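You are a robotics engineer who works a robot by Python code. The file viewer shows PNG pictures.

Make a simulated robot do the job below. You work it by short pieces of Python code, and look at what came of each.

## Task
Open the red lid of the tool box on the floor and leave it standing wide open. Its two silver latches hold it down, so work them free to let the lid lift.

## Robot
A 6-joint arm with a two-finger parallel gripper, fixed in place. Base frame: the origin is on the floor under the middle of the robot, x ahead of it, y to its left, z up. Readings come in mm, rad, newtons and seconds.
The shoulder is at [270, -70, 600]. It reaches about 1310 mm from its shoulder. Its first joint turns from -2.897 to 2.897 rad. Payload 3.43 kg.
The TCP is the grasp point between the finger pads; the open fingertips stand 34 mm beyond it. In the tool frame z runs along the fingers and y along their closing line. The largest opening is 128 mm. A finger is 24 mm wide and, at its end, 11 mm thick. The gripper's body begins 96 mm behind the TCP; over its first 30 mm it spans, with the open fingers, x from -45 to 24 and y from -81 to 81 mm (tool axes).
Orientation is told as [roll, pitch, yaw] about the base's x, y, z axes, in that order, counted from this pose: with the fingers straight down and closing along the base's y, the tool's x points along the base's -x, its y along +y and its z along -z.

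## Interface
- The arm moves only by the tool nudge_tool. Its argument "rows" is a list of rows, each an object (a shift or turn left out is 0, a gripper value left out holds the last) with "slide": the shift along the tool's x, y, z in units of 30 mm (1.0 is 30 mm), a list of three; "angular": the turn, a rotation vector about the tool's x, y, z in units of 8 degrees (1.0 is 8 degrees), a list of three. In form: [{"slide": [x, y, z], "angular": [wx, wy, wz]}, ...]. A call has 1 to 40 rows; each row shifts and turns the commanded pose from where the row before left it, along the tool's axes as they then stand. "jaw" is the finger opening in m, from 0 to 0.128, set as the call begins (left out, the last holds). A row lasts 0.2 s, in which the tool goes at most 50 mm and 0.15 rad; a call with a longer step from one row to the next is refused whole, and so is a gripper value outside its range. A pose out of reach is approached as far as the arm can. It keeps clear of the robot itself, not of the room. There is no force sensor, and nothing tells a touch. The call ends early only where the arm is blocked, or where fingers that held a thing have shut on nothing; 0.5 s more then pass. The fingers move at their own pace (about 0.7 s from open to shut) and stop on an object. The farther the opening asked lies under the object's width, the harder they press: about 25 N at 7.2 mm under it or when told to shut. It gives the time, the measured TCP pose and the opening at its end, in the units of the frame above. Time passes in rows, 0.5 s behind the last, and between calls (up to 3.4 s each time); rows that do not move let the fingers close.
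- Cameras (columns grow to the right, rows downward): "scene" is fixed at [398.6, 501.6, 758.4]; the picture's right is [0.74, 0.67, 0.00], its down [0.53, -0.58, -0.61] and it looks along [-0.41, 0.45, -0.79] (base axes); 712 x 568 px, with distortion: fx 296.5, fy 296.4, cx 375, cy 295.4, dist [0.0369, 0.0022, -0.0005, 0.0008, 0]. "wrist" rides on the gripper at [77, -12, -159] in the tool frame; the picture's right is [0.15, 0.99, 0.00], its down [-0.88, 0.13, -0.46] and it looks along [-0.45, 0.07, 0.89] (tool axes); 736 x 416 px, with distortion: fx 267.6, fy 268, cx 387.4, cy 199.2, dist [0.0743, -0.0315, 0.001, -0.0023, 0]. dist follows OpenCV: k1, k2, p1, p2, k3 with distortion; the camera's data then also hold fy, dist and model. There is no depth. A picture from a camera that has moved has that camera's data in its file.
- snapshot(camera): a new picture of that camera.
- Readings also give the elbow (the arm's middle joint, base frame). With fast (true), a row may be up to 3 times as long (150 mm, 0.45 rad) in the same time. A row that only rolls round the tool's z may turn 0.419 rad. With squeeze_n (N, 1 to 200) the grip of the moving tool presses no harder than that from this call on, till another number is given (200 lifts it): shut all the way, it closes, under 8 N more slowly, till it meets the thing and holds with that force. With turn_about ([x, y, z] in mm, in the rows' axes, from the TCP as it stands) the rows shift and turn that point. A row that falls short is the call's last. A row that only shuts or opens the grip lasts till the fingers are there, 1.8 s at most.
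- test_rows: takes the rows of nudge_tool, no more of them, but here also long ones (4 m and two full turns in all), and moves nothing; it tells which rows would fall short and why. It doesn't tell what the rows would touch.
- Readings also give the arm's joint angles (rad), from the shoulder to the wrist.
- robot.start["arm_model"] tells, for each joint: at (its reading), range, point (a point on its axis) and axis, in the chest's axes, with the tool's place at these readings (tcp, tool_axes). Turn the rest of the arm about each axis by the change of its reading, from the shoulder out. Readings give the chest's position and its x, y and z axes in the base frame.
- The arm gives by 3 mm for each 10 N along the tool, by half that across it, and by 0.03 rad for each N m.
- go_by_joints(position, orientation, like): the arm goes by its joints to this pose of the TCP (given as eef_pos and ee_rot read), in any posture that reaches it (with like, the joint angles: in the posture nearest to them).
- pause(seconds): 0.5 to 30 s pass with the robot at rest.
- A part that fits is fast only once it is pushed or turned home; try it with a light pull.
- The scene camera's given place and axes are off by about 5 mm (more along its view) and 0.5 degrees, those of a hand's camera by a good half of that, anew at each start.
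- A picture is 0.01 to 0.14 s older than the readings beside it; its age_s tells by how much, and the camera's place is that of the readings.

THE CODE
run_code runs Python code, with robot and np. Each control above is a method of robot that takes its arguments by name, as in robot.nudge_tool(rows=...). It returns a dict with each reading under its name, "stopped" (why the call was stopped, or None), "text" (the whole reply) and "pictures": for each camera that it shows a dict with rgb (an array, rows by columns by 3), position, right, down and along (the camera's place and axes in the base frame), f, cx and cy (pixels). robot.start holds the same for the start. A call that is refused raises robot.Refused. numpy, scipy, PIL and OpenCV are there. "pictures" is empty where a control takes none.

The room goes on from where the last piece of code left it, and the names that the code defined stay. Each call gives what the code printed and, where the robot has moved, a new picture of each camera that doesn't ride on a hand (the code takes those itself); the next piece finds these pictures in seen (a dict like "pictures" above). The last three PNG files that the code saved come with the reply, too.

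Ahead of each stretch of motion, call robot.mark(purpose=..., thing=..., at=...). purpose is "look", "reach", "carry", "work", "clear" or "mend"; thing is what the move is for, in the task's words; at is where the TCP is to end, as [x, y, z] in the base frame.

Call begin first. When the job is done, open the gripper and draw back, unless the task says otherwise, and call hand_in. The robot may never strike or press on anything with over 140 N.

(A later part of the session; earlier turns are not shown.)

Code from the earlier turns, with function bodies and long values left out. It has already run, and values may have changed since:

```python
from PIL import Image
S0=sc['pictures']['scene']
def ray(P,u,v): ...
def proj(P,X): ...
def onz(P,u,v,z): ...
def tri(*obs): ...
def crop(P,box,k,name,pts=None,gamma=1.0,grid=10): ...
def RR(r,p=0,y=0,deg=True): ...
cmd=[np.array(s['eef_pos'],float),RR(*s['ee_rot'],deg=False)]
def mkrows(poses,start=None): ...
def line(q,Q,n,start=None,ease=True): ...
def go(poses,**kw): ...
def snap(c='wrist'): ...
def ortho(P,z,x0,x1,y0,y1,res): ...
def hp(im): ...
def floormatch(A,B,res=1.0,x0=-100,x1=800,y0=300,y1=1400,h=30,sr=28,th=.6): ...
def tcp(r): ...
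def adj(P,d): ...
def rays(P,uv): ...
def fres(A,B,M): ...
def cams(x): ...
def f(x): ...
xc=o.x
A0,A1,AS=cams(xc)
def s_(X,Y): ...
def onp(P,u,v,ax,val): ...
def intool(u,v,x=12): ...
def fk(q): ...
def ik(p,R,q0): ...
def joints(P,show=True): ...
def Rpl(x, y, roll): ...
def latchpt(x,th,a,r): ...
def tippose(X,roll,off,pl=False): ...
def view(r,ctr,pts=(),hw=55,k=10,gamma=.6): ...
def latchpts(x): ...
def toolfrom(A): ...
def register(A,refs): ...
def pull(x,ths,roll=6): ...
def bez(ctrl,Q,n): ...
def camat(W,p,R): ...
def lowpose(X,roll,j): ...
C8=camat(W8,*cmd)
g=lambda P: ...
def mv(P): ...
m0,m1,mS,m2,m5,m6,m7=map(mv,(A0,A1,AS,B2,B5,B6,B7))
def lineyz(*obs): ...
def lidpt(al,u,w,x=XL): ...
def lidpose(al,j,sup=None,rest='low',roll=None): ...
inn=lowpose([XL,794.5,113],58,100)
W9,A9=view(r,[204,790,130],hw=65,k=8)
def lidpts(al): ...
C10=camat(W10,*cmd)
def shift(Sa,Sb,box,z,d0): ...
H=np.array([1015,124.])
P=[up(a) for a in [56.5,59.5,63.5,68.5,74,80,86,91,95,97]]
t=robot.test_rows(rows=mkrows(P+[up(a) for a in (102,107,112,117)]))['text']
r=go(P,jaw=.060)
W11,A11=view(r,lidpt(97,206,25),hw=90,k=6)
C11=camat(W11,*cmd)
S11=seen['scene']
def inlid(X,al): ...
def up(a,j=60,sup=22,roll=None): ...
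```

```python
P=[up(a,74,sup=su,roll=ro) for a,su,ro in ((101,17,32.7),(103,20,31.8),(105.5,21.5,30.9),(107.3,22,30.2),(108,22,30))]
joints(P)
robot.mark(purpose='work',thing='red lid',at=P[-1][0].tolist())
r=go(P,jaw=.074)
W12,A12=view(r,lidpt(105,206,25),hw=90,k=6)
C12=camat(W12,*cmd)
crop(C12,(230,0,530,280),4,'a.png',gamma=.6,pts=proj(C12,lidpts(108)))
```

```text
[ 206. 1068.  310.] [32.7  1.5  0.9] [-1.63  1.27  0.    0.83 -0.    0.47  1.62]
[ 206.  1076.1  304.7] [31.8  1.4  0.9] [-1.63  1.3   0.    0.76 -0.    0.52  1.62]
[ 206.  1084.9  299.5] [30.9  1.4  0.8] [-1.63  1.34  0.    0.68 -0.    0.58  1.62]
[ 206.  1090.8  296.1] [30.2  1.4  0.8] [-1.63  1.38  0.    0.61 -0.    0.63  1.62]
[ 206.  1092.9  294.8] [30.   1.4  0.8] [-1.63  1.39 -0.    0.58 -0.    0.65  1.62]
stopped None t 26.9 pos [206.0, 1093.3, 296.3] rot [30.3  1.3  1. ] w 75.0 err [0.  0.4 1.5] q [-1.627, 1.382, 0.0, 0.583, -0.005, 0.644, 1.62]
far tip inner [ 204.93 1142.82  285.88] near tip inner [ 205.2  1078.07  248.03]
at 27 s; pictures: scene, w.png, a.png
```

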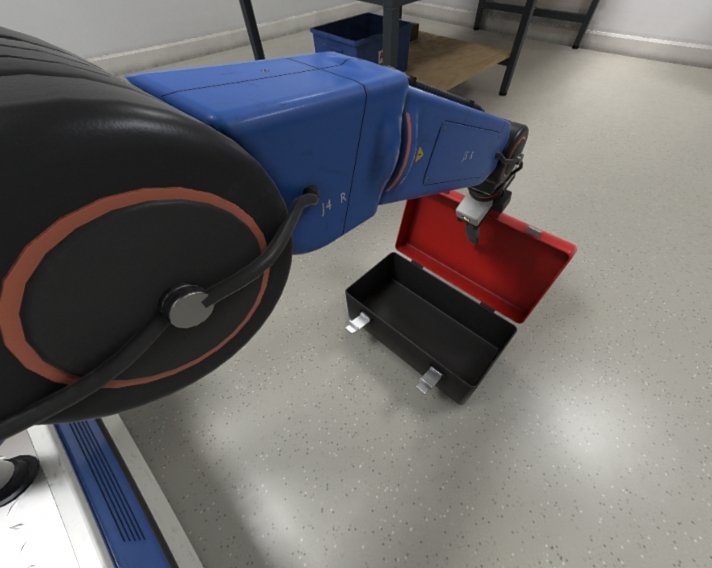

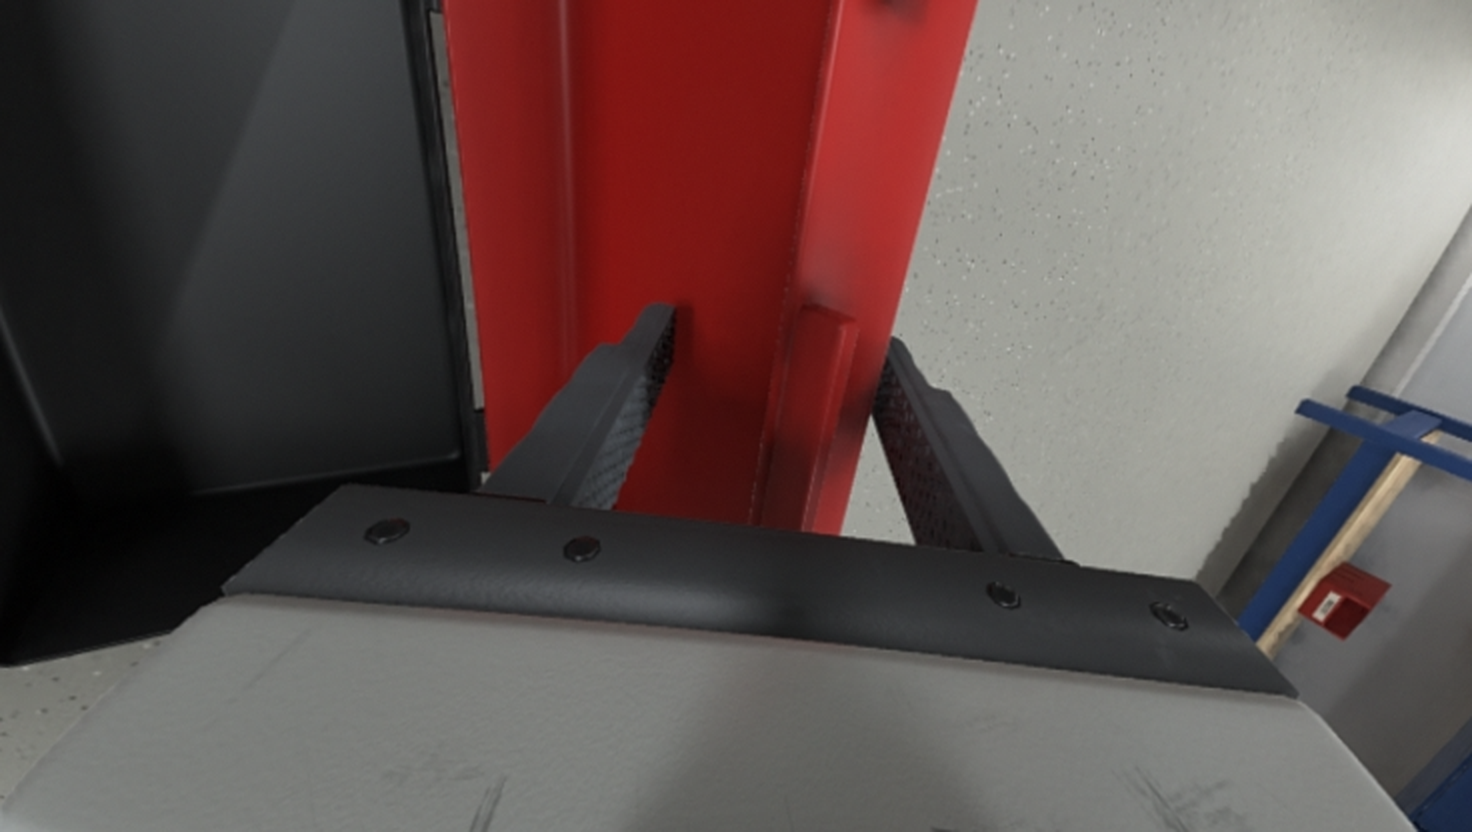

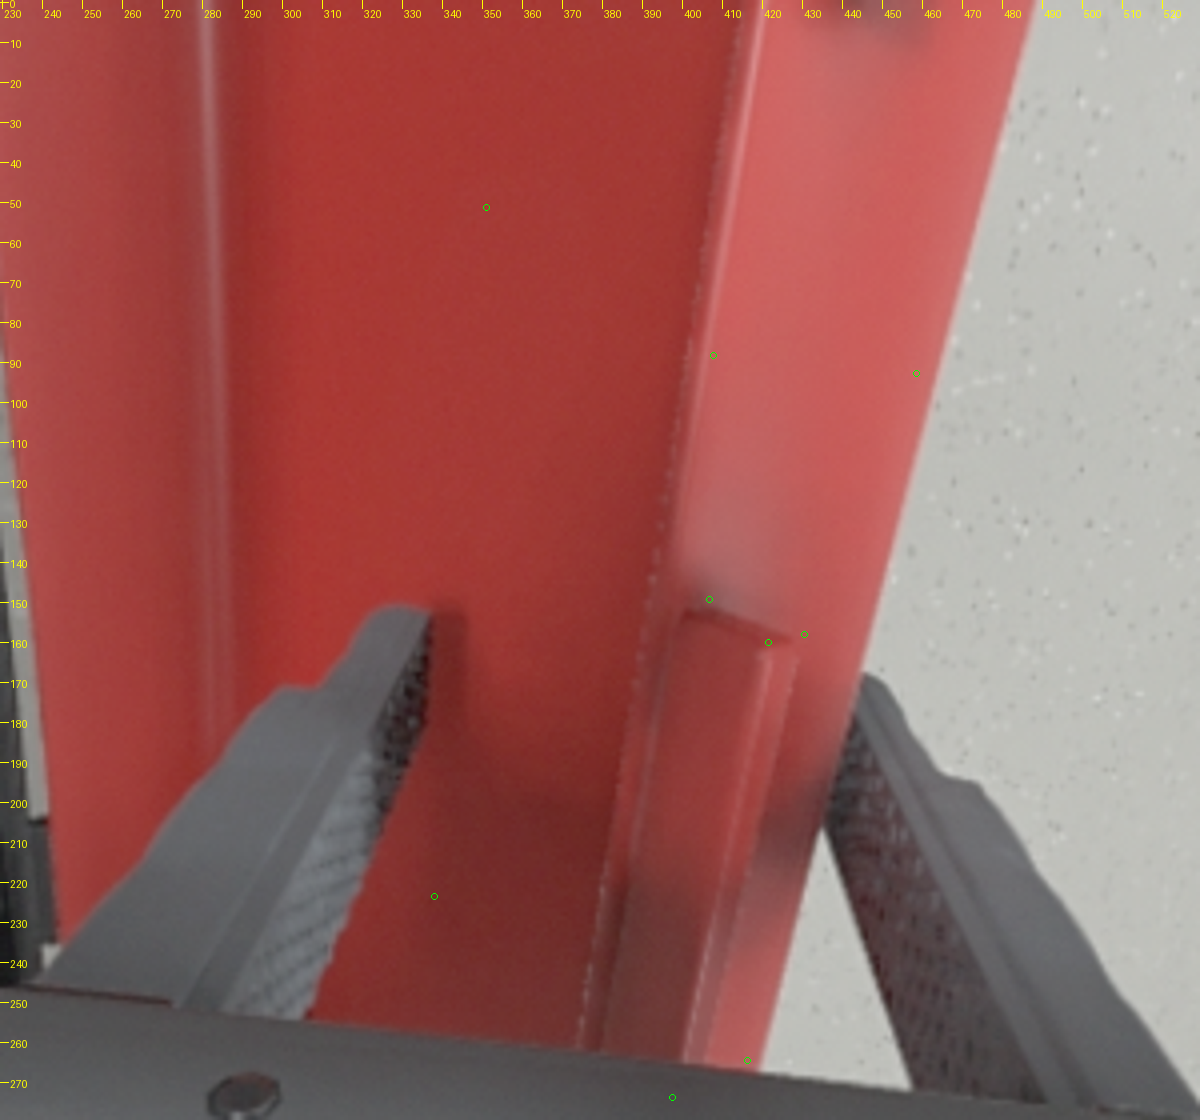

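```python
S12=seen['scene']
for a,j,su,ro in((117,84,16,30),(118,86,16,30),(119,88,15,30.5)):
    p,R=up(a,j,su,ro)
    print(p,robot.test_rows(rows=mkrows(line(p,R,4)))['text']);joints([(p,R)])
    for st in (107.5,110):
        print(a,j,'stop',st,'near tip',inlid(p+R@[0,-j/2,34],st),'rim in tool',(R.T@(lidpt(st,203,-1)-p)).round(1),'tab',(R.T@(lidpt(st,221,0)-p)).round(1))
    print(' tab at a',(R.T@(lidpt(a,221,8)-p)).round(1))
```

```text
[ 206.   1112.15  277.17] every row is in reach
[ 206.  1112.2  277.2] [30.   1.4  0.8] [-1.63  1.54  0.    0.27 -0.    0.8   1.62]
117 84 stop 107.5 near tip [121.4  43.3] rim in tool [  3.5 -11.7 -53.7] tab [  3.8   2.2 -65.2]
117 84 stop 110 near tip [123.1  37.9] rim in tool [  3.3  -5.9 -47.1] tab [  3.6   8.6 -57.9]
 tab at a [  2.8  29.  -29.5]
[ 206.   1114.03  274.15] every row is in reach
[ 206.  1114.   274.2] [30.   1.4  0.8] [-1.63  1.59 -0.    0.17 -0.    0.85  1.62]
118 86 stop 107.5 near tip [118.3  45.3] rim in tool [  3.6 -11.9 -57.3] tab [  3.9   2.1 -68.7]
118 86 stop 110 near tip [120.2  40.1] rim in tool [  3.4  -6.  -50.7] tab [  3.7   8.5 -61.5]
 tab at a [  2.8  30.8 -29.7]
[ 206.   1115.42  271.55] every row is in reach
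[ 206.  1115.4  271.5] [30.5  1.4  0.8] [-1.63  1.6  -0.    0.17 -0.    0.84  1.62]
119 88 stop 107.5 near tip [115.5  47.2] rim in tool [  3.7 -11.2 -60.3] tab [  4.    2.8 -71.6]
119 88 stop 110 near tip [117.4  42.1] rim in tool [  3.5  -5.4 -53.7] tab [  3.8   9.1 -64.3]
 tab at a [  2.8  33.1 -29. ]
at 27 s; pictures: scene
```

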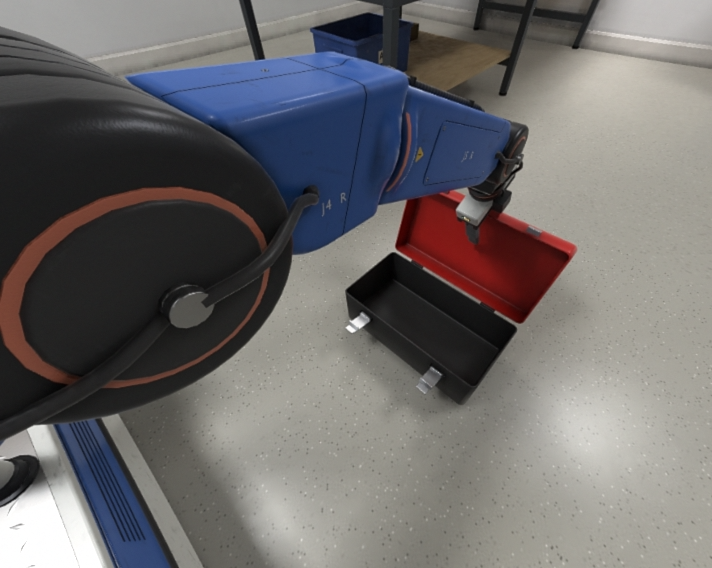

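```python
P=[up(a,84,sup=su,roll=ro) for a,su,ro in ((111.5,16,30.3),(113.3,17,30.8),(115,17,31.4),(116.4,17,31.8),(117,17,32))]
joints(P)
robot.mark(purpose='work',thing='red lid',at=P[-1][0].tolist())
r=go(P,jaw=.084)
W13,A13=view(r,lidpt(110,206,25),hw=90,k=6)
C13=camat(W13,*cmd)
crop(C13,(230,0,530,280),4,'a.png',gamma=.6,pts=proj(C13,[lidpt(a,221,8,169) for a in (108,110,112,114,117)]+[lidpt(a,204,53,140) for a in (108,110,112,114,117)]))
```

```text
[ 206.  1096.3  289.9] [30.3  1.4  0.8] [-1.63  1.41 -0.    0.55 -0.    0.65  1.62]
[ 206.  1102.2  284.5] [30.8  1.4  0.8] [-1.63  1.43 -0.    0.51 -0.    0.66  1.62]
[ 206.  1107.2  280.1] [31.4  1.4  0.9] [-1.63  1.46 -0.    0.47 -0.    0.67  1.62]
[ 206.  1111.2  276.4] [31.8  1.4  0.9] [-1.63  1.48 -0.    0.43 -0.    0.68  1.62]
[ 206.  1112.9  274.7] [32.   1.4  0.9] [-1.63  1.49 -0.    0.41 -0.    0.68  1.62]
stopped None t 28.2 pos [206.0, 1114.6, 274.2] rot [32.   1.3  1. ] w 84.3 err [ 0.   1.7 -0.5] q [-1.627, 1.487, 0.0, 0.403, -0.005, 0.688, 1.618]
far tip inner [ 204.94 1168.35  267.68] near tip inner [ 205.18 1096.83  223.05]
at 28 s; pictures: scene, w.png, a.png
```

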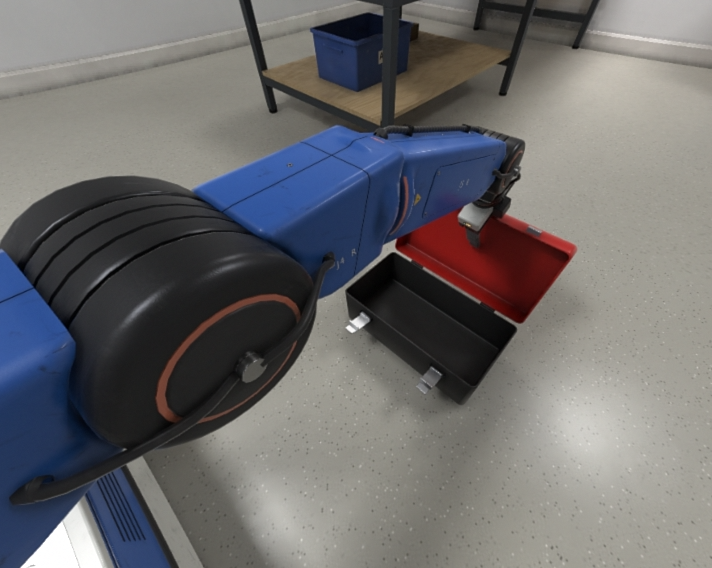

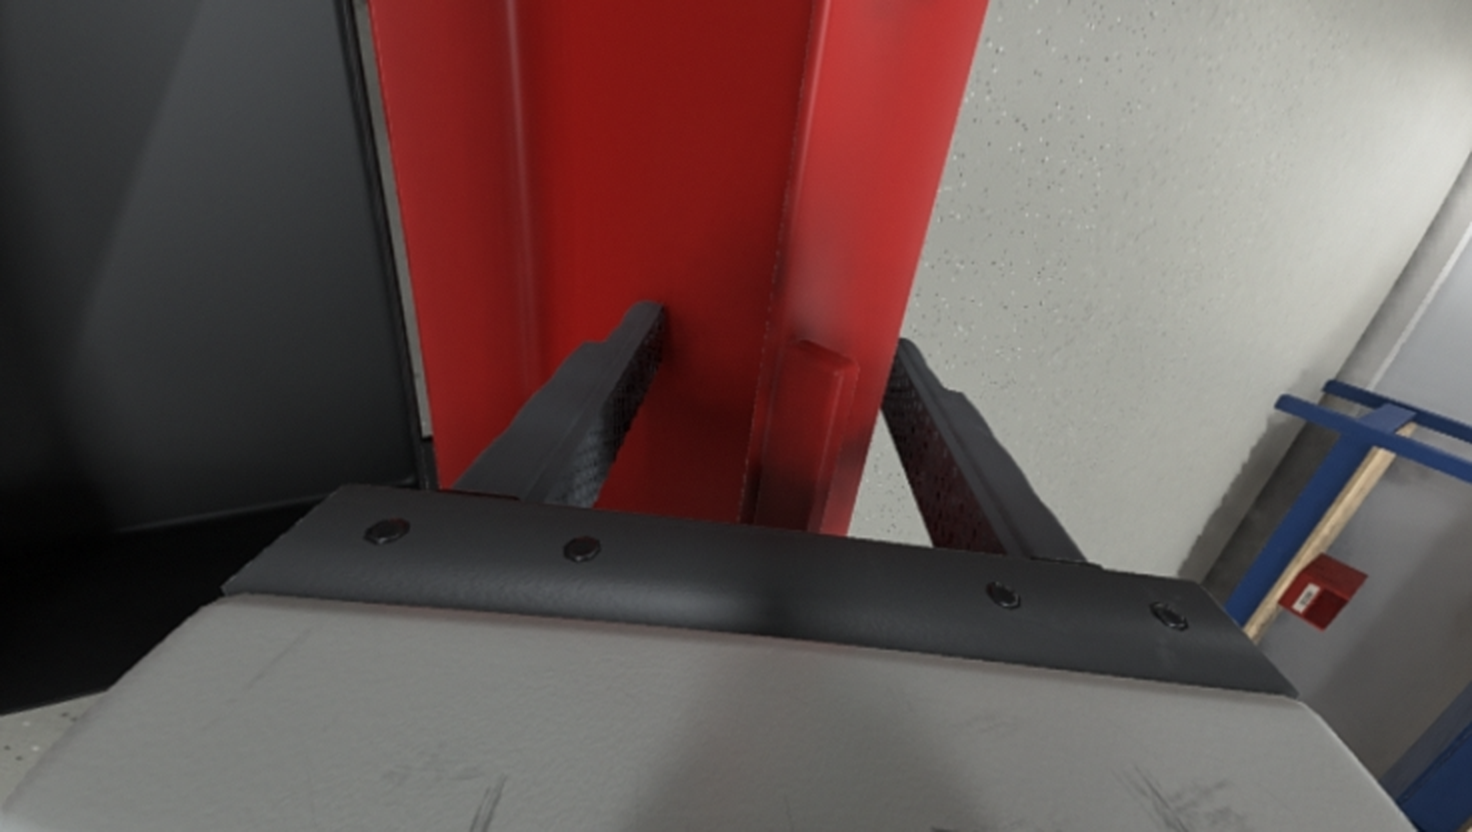

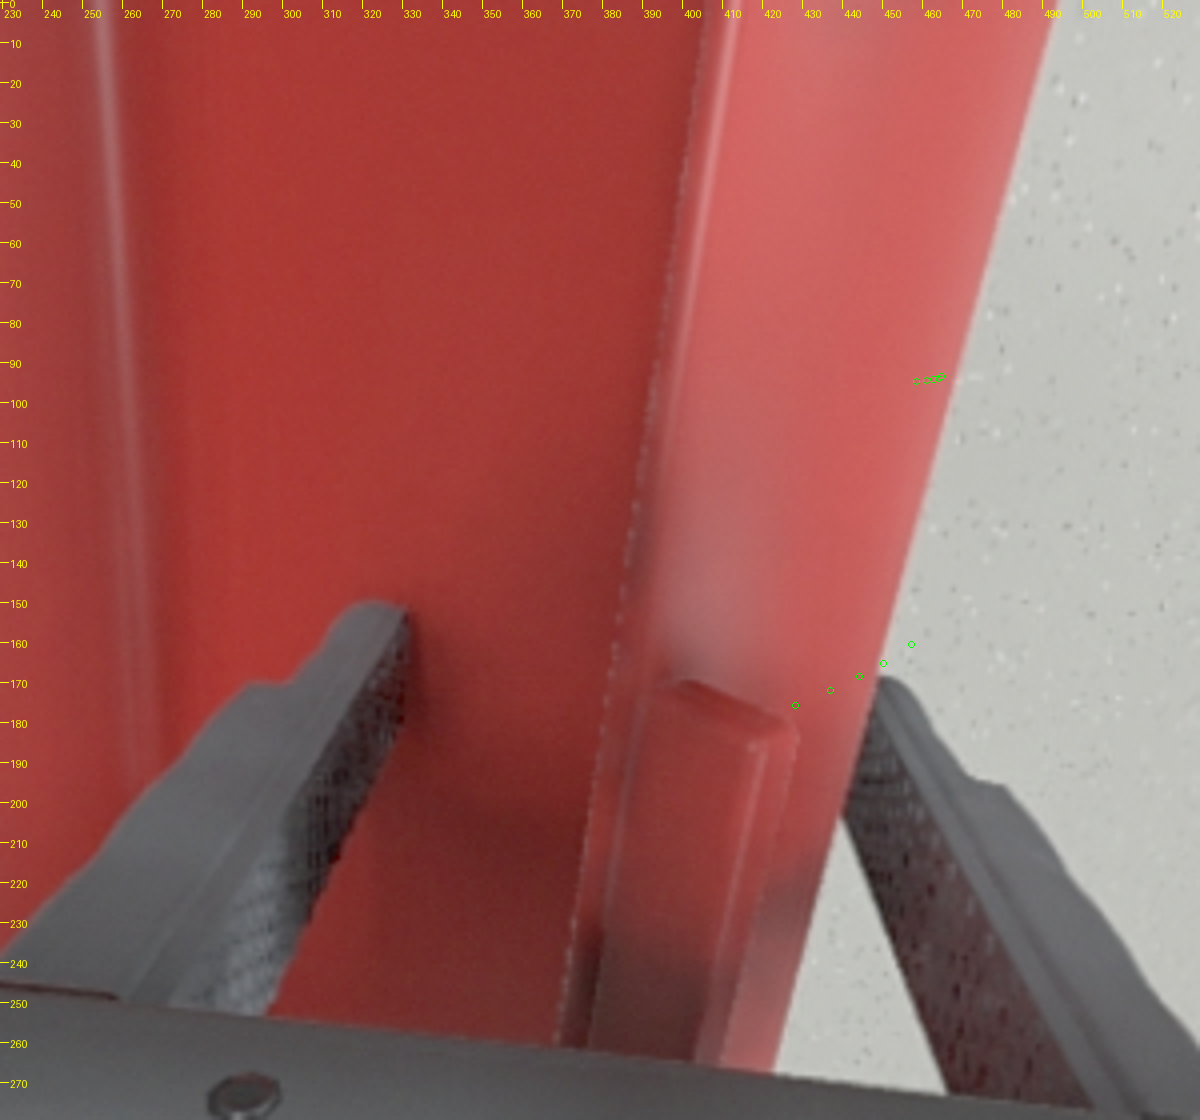

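```python
S13=seen['scene']
print('lid moved',shift(S12,S13,(555,232,585,268),320,(0.1,0.1)))
q=cmd[0]-cmd[1][:,2]*250
P=line(q,Rpl(q[0],q[1],30),11)
t=robot.test_rows(rows=mkrows(P))['text'];print(t);joints(P[-2:])
robot.mark(purpose='clear',thing='red lid',at=q.tolist())
r=go(P,jaw=.128)
W14=snap();S14=snap('scene')
Image.fromarray(W14['rgb']).resize((1472,832),Image.LANCZOS).save('w.png')
crop(adj(S14,xc[6:12]),(330,160,600,420),4,'b.png',gamma=.7,pts=proj(AS,[lidpt(108,206,w,x) for w in (0,55) for x in (9.6,398.6)]))
print('lid moved',shift(S13,S14,(555,232,585,268),320,(0.1,0.1)))
print('box',shift(S0,S14,(445,398,468,412),0,(3.2,-2.2)),shift(S0,S14,(338,304,349,322),10,(3.2,-2.2)))
```

```text
lid moved (array([ 392., 1088.,  320.]), array([-0.,  0.,  0.]))
every row is in reach
[213.1 983.6 481.7] [30.1  1.4  0.8] [-1.63  0.93  0.    1.17 -0.    0.51  1.62]
[213.2 980.5 486.7] [30.   1.4  0.8] [-1.63  0.92  0.    1.18 -0.    0.52  1.62]
stopped None t 30.9 pos [211.1, 980.0, 485.7] rot [30.1  1.3  0.9] w 127.7 err [-2.1 -0.5 -1. ] q [-1.628, 0.913, 0.0, 1.185, -0.002, 0.515, 1.618]
lid moved (array([ 392., 1088.,  320.]), array([0.1, 0.8, 0. ]))
box (array([391., 807.,   0.]), array([ 2.4, 13.2,  0. ])) (array([ -3., 805.,  10.]), array([ 2.7, 12.5,  0. ]))
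at 31 s; pictures: scene, w.png, b.png
```

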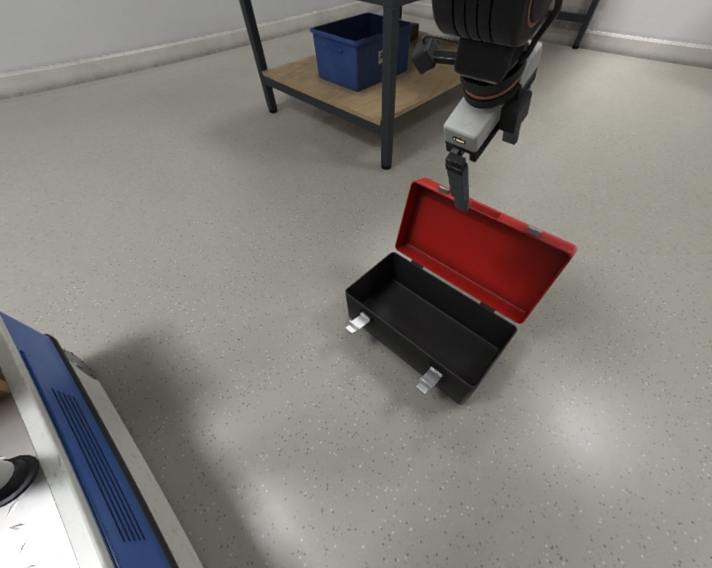

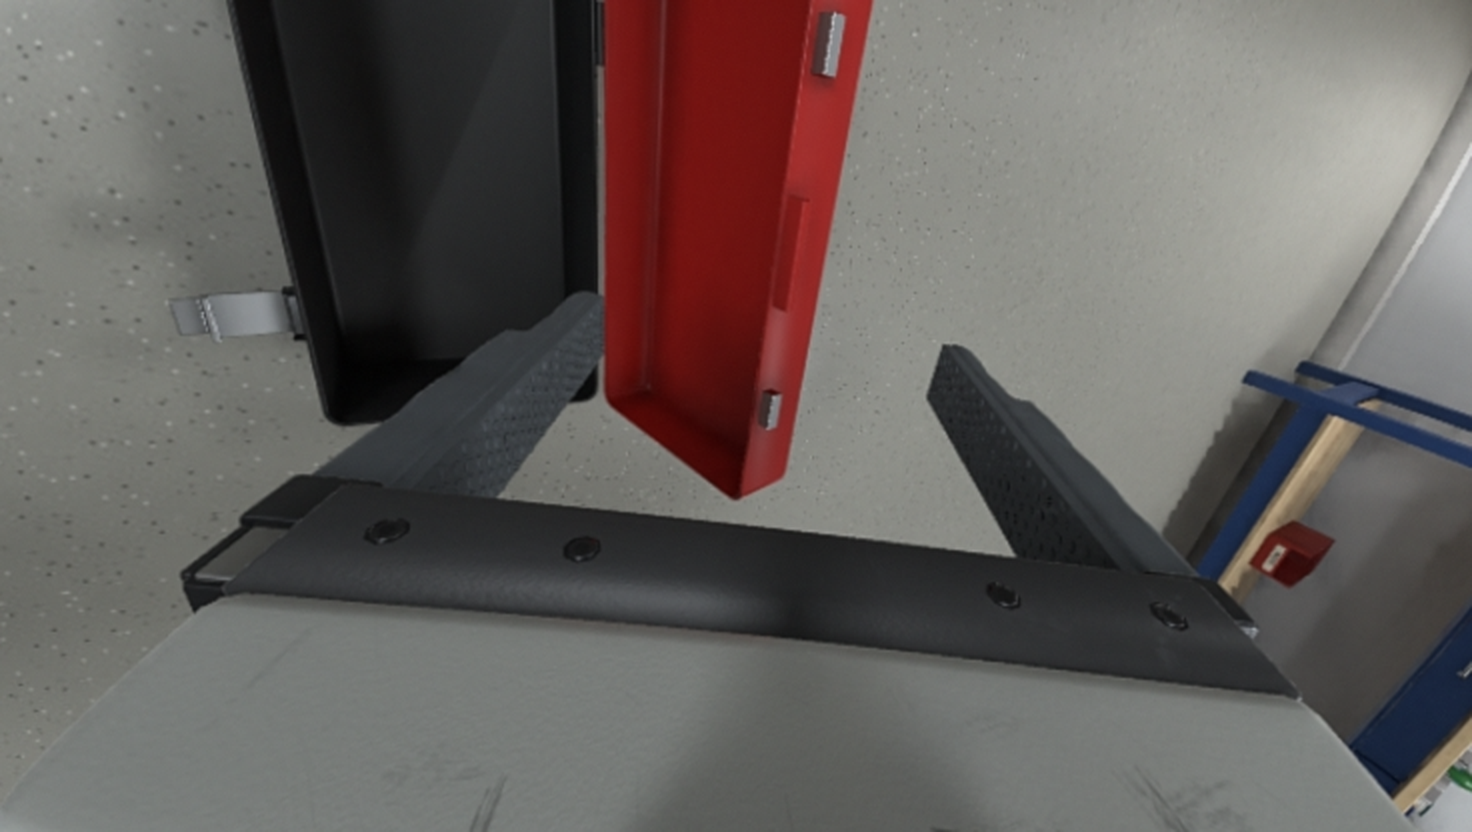

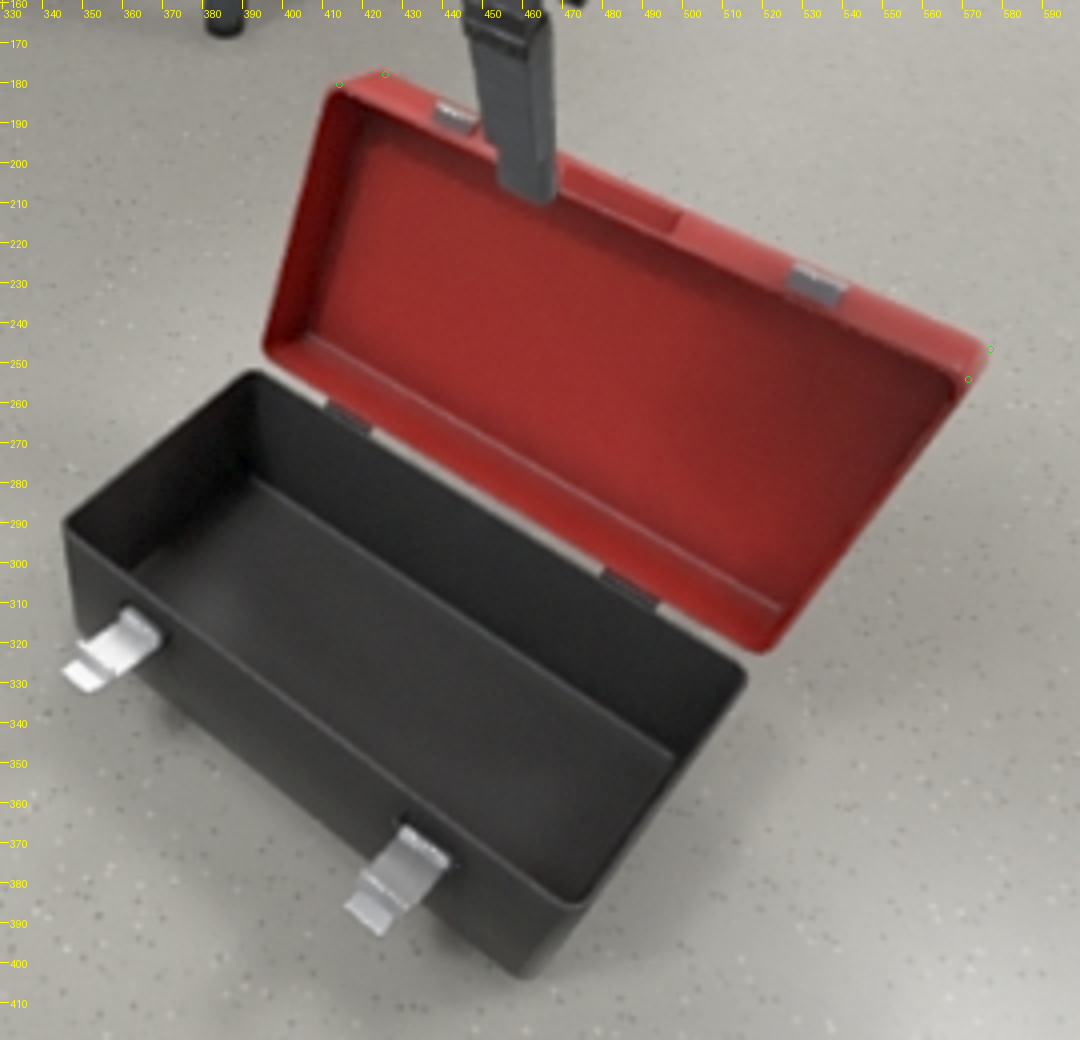

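Request:
hand_in()

```text
Handed in.
```

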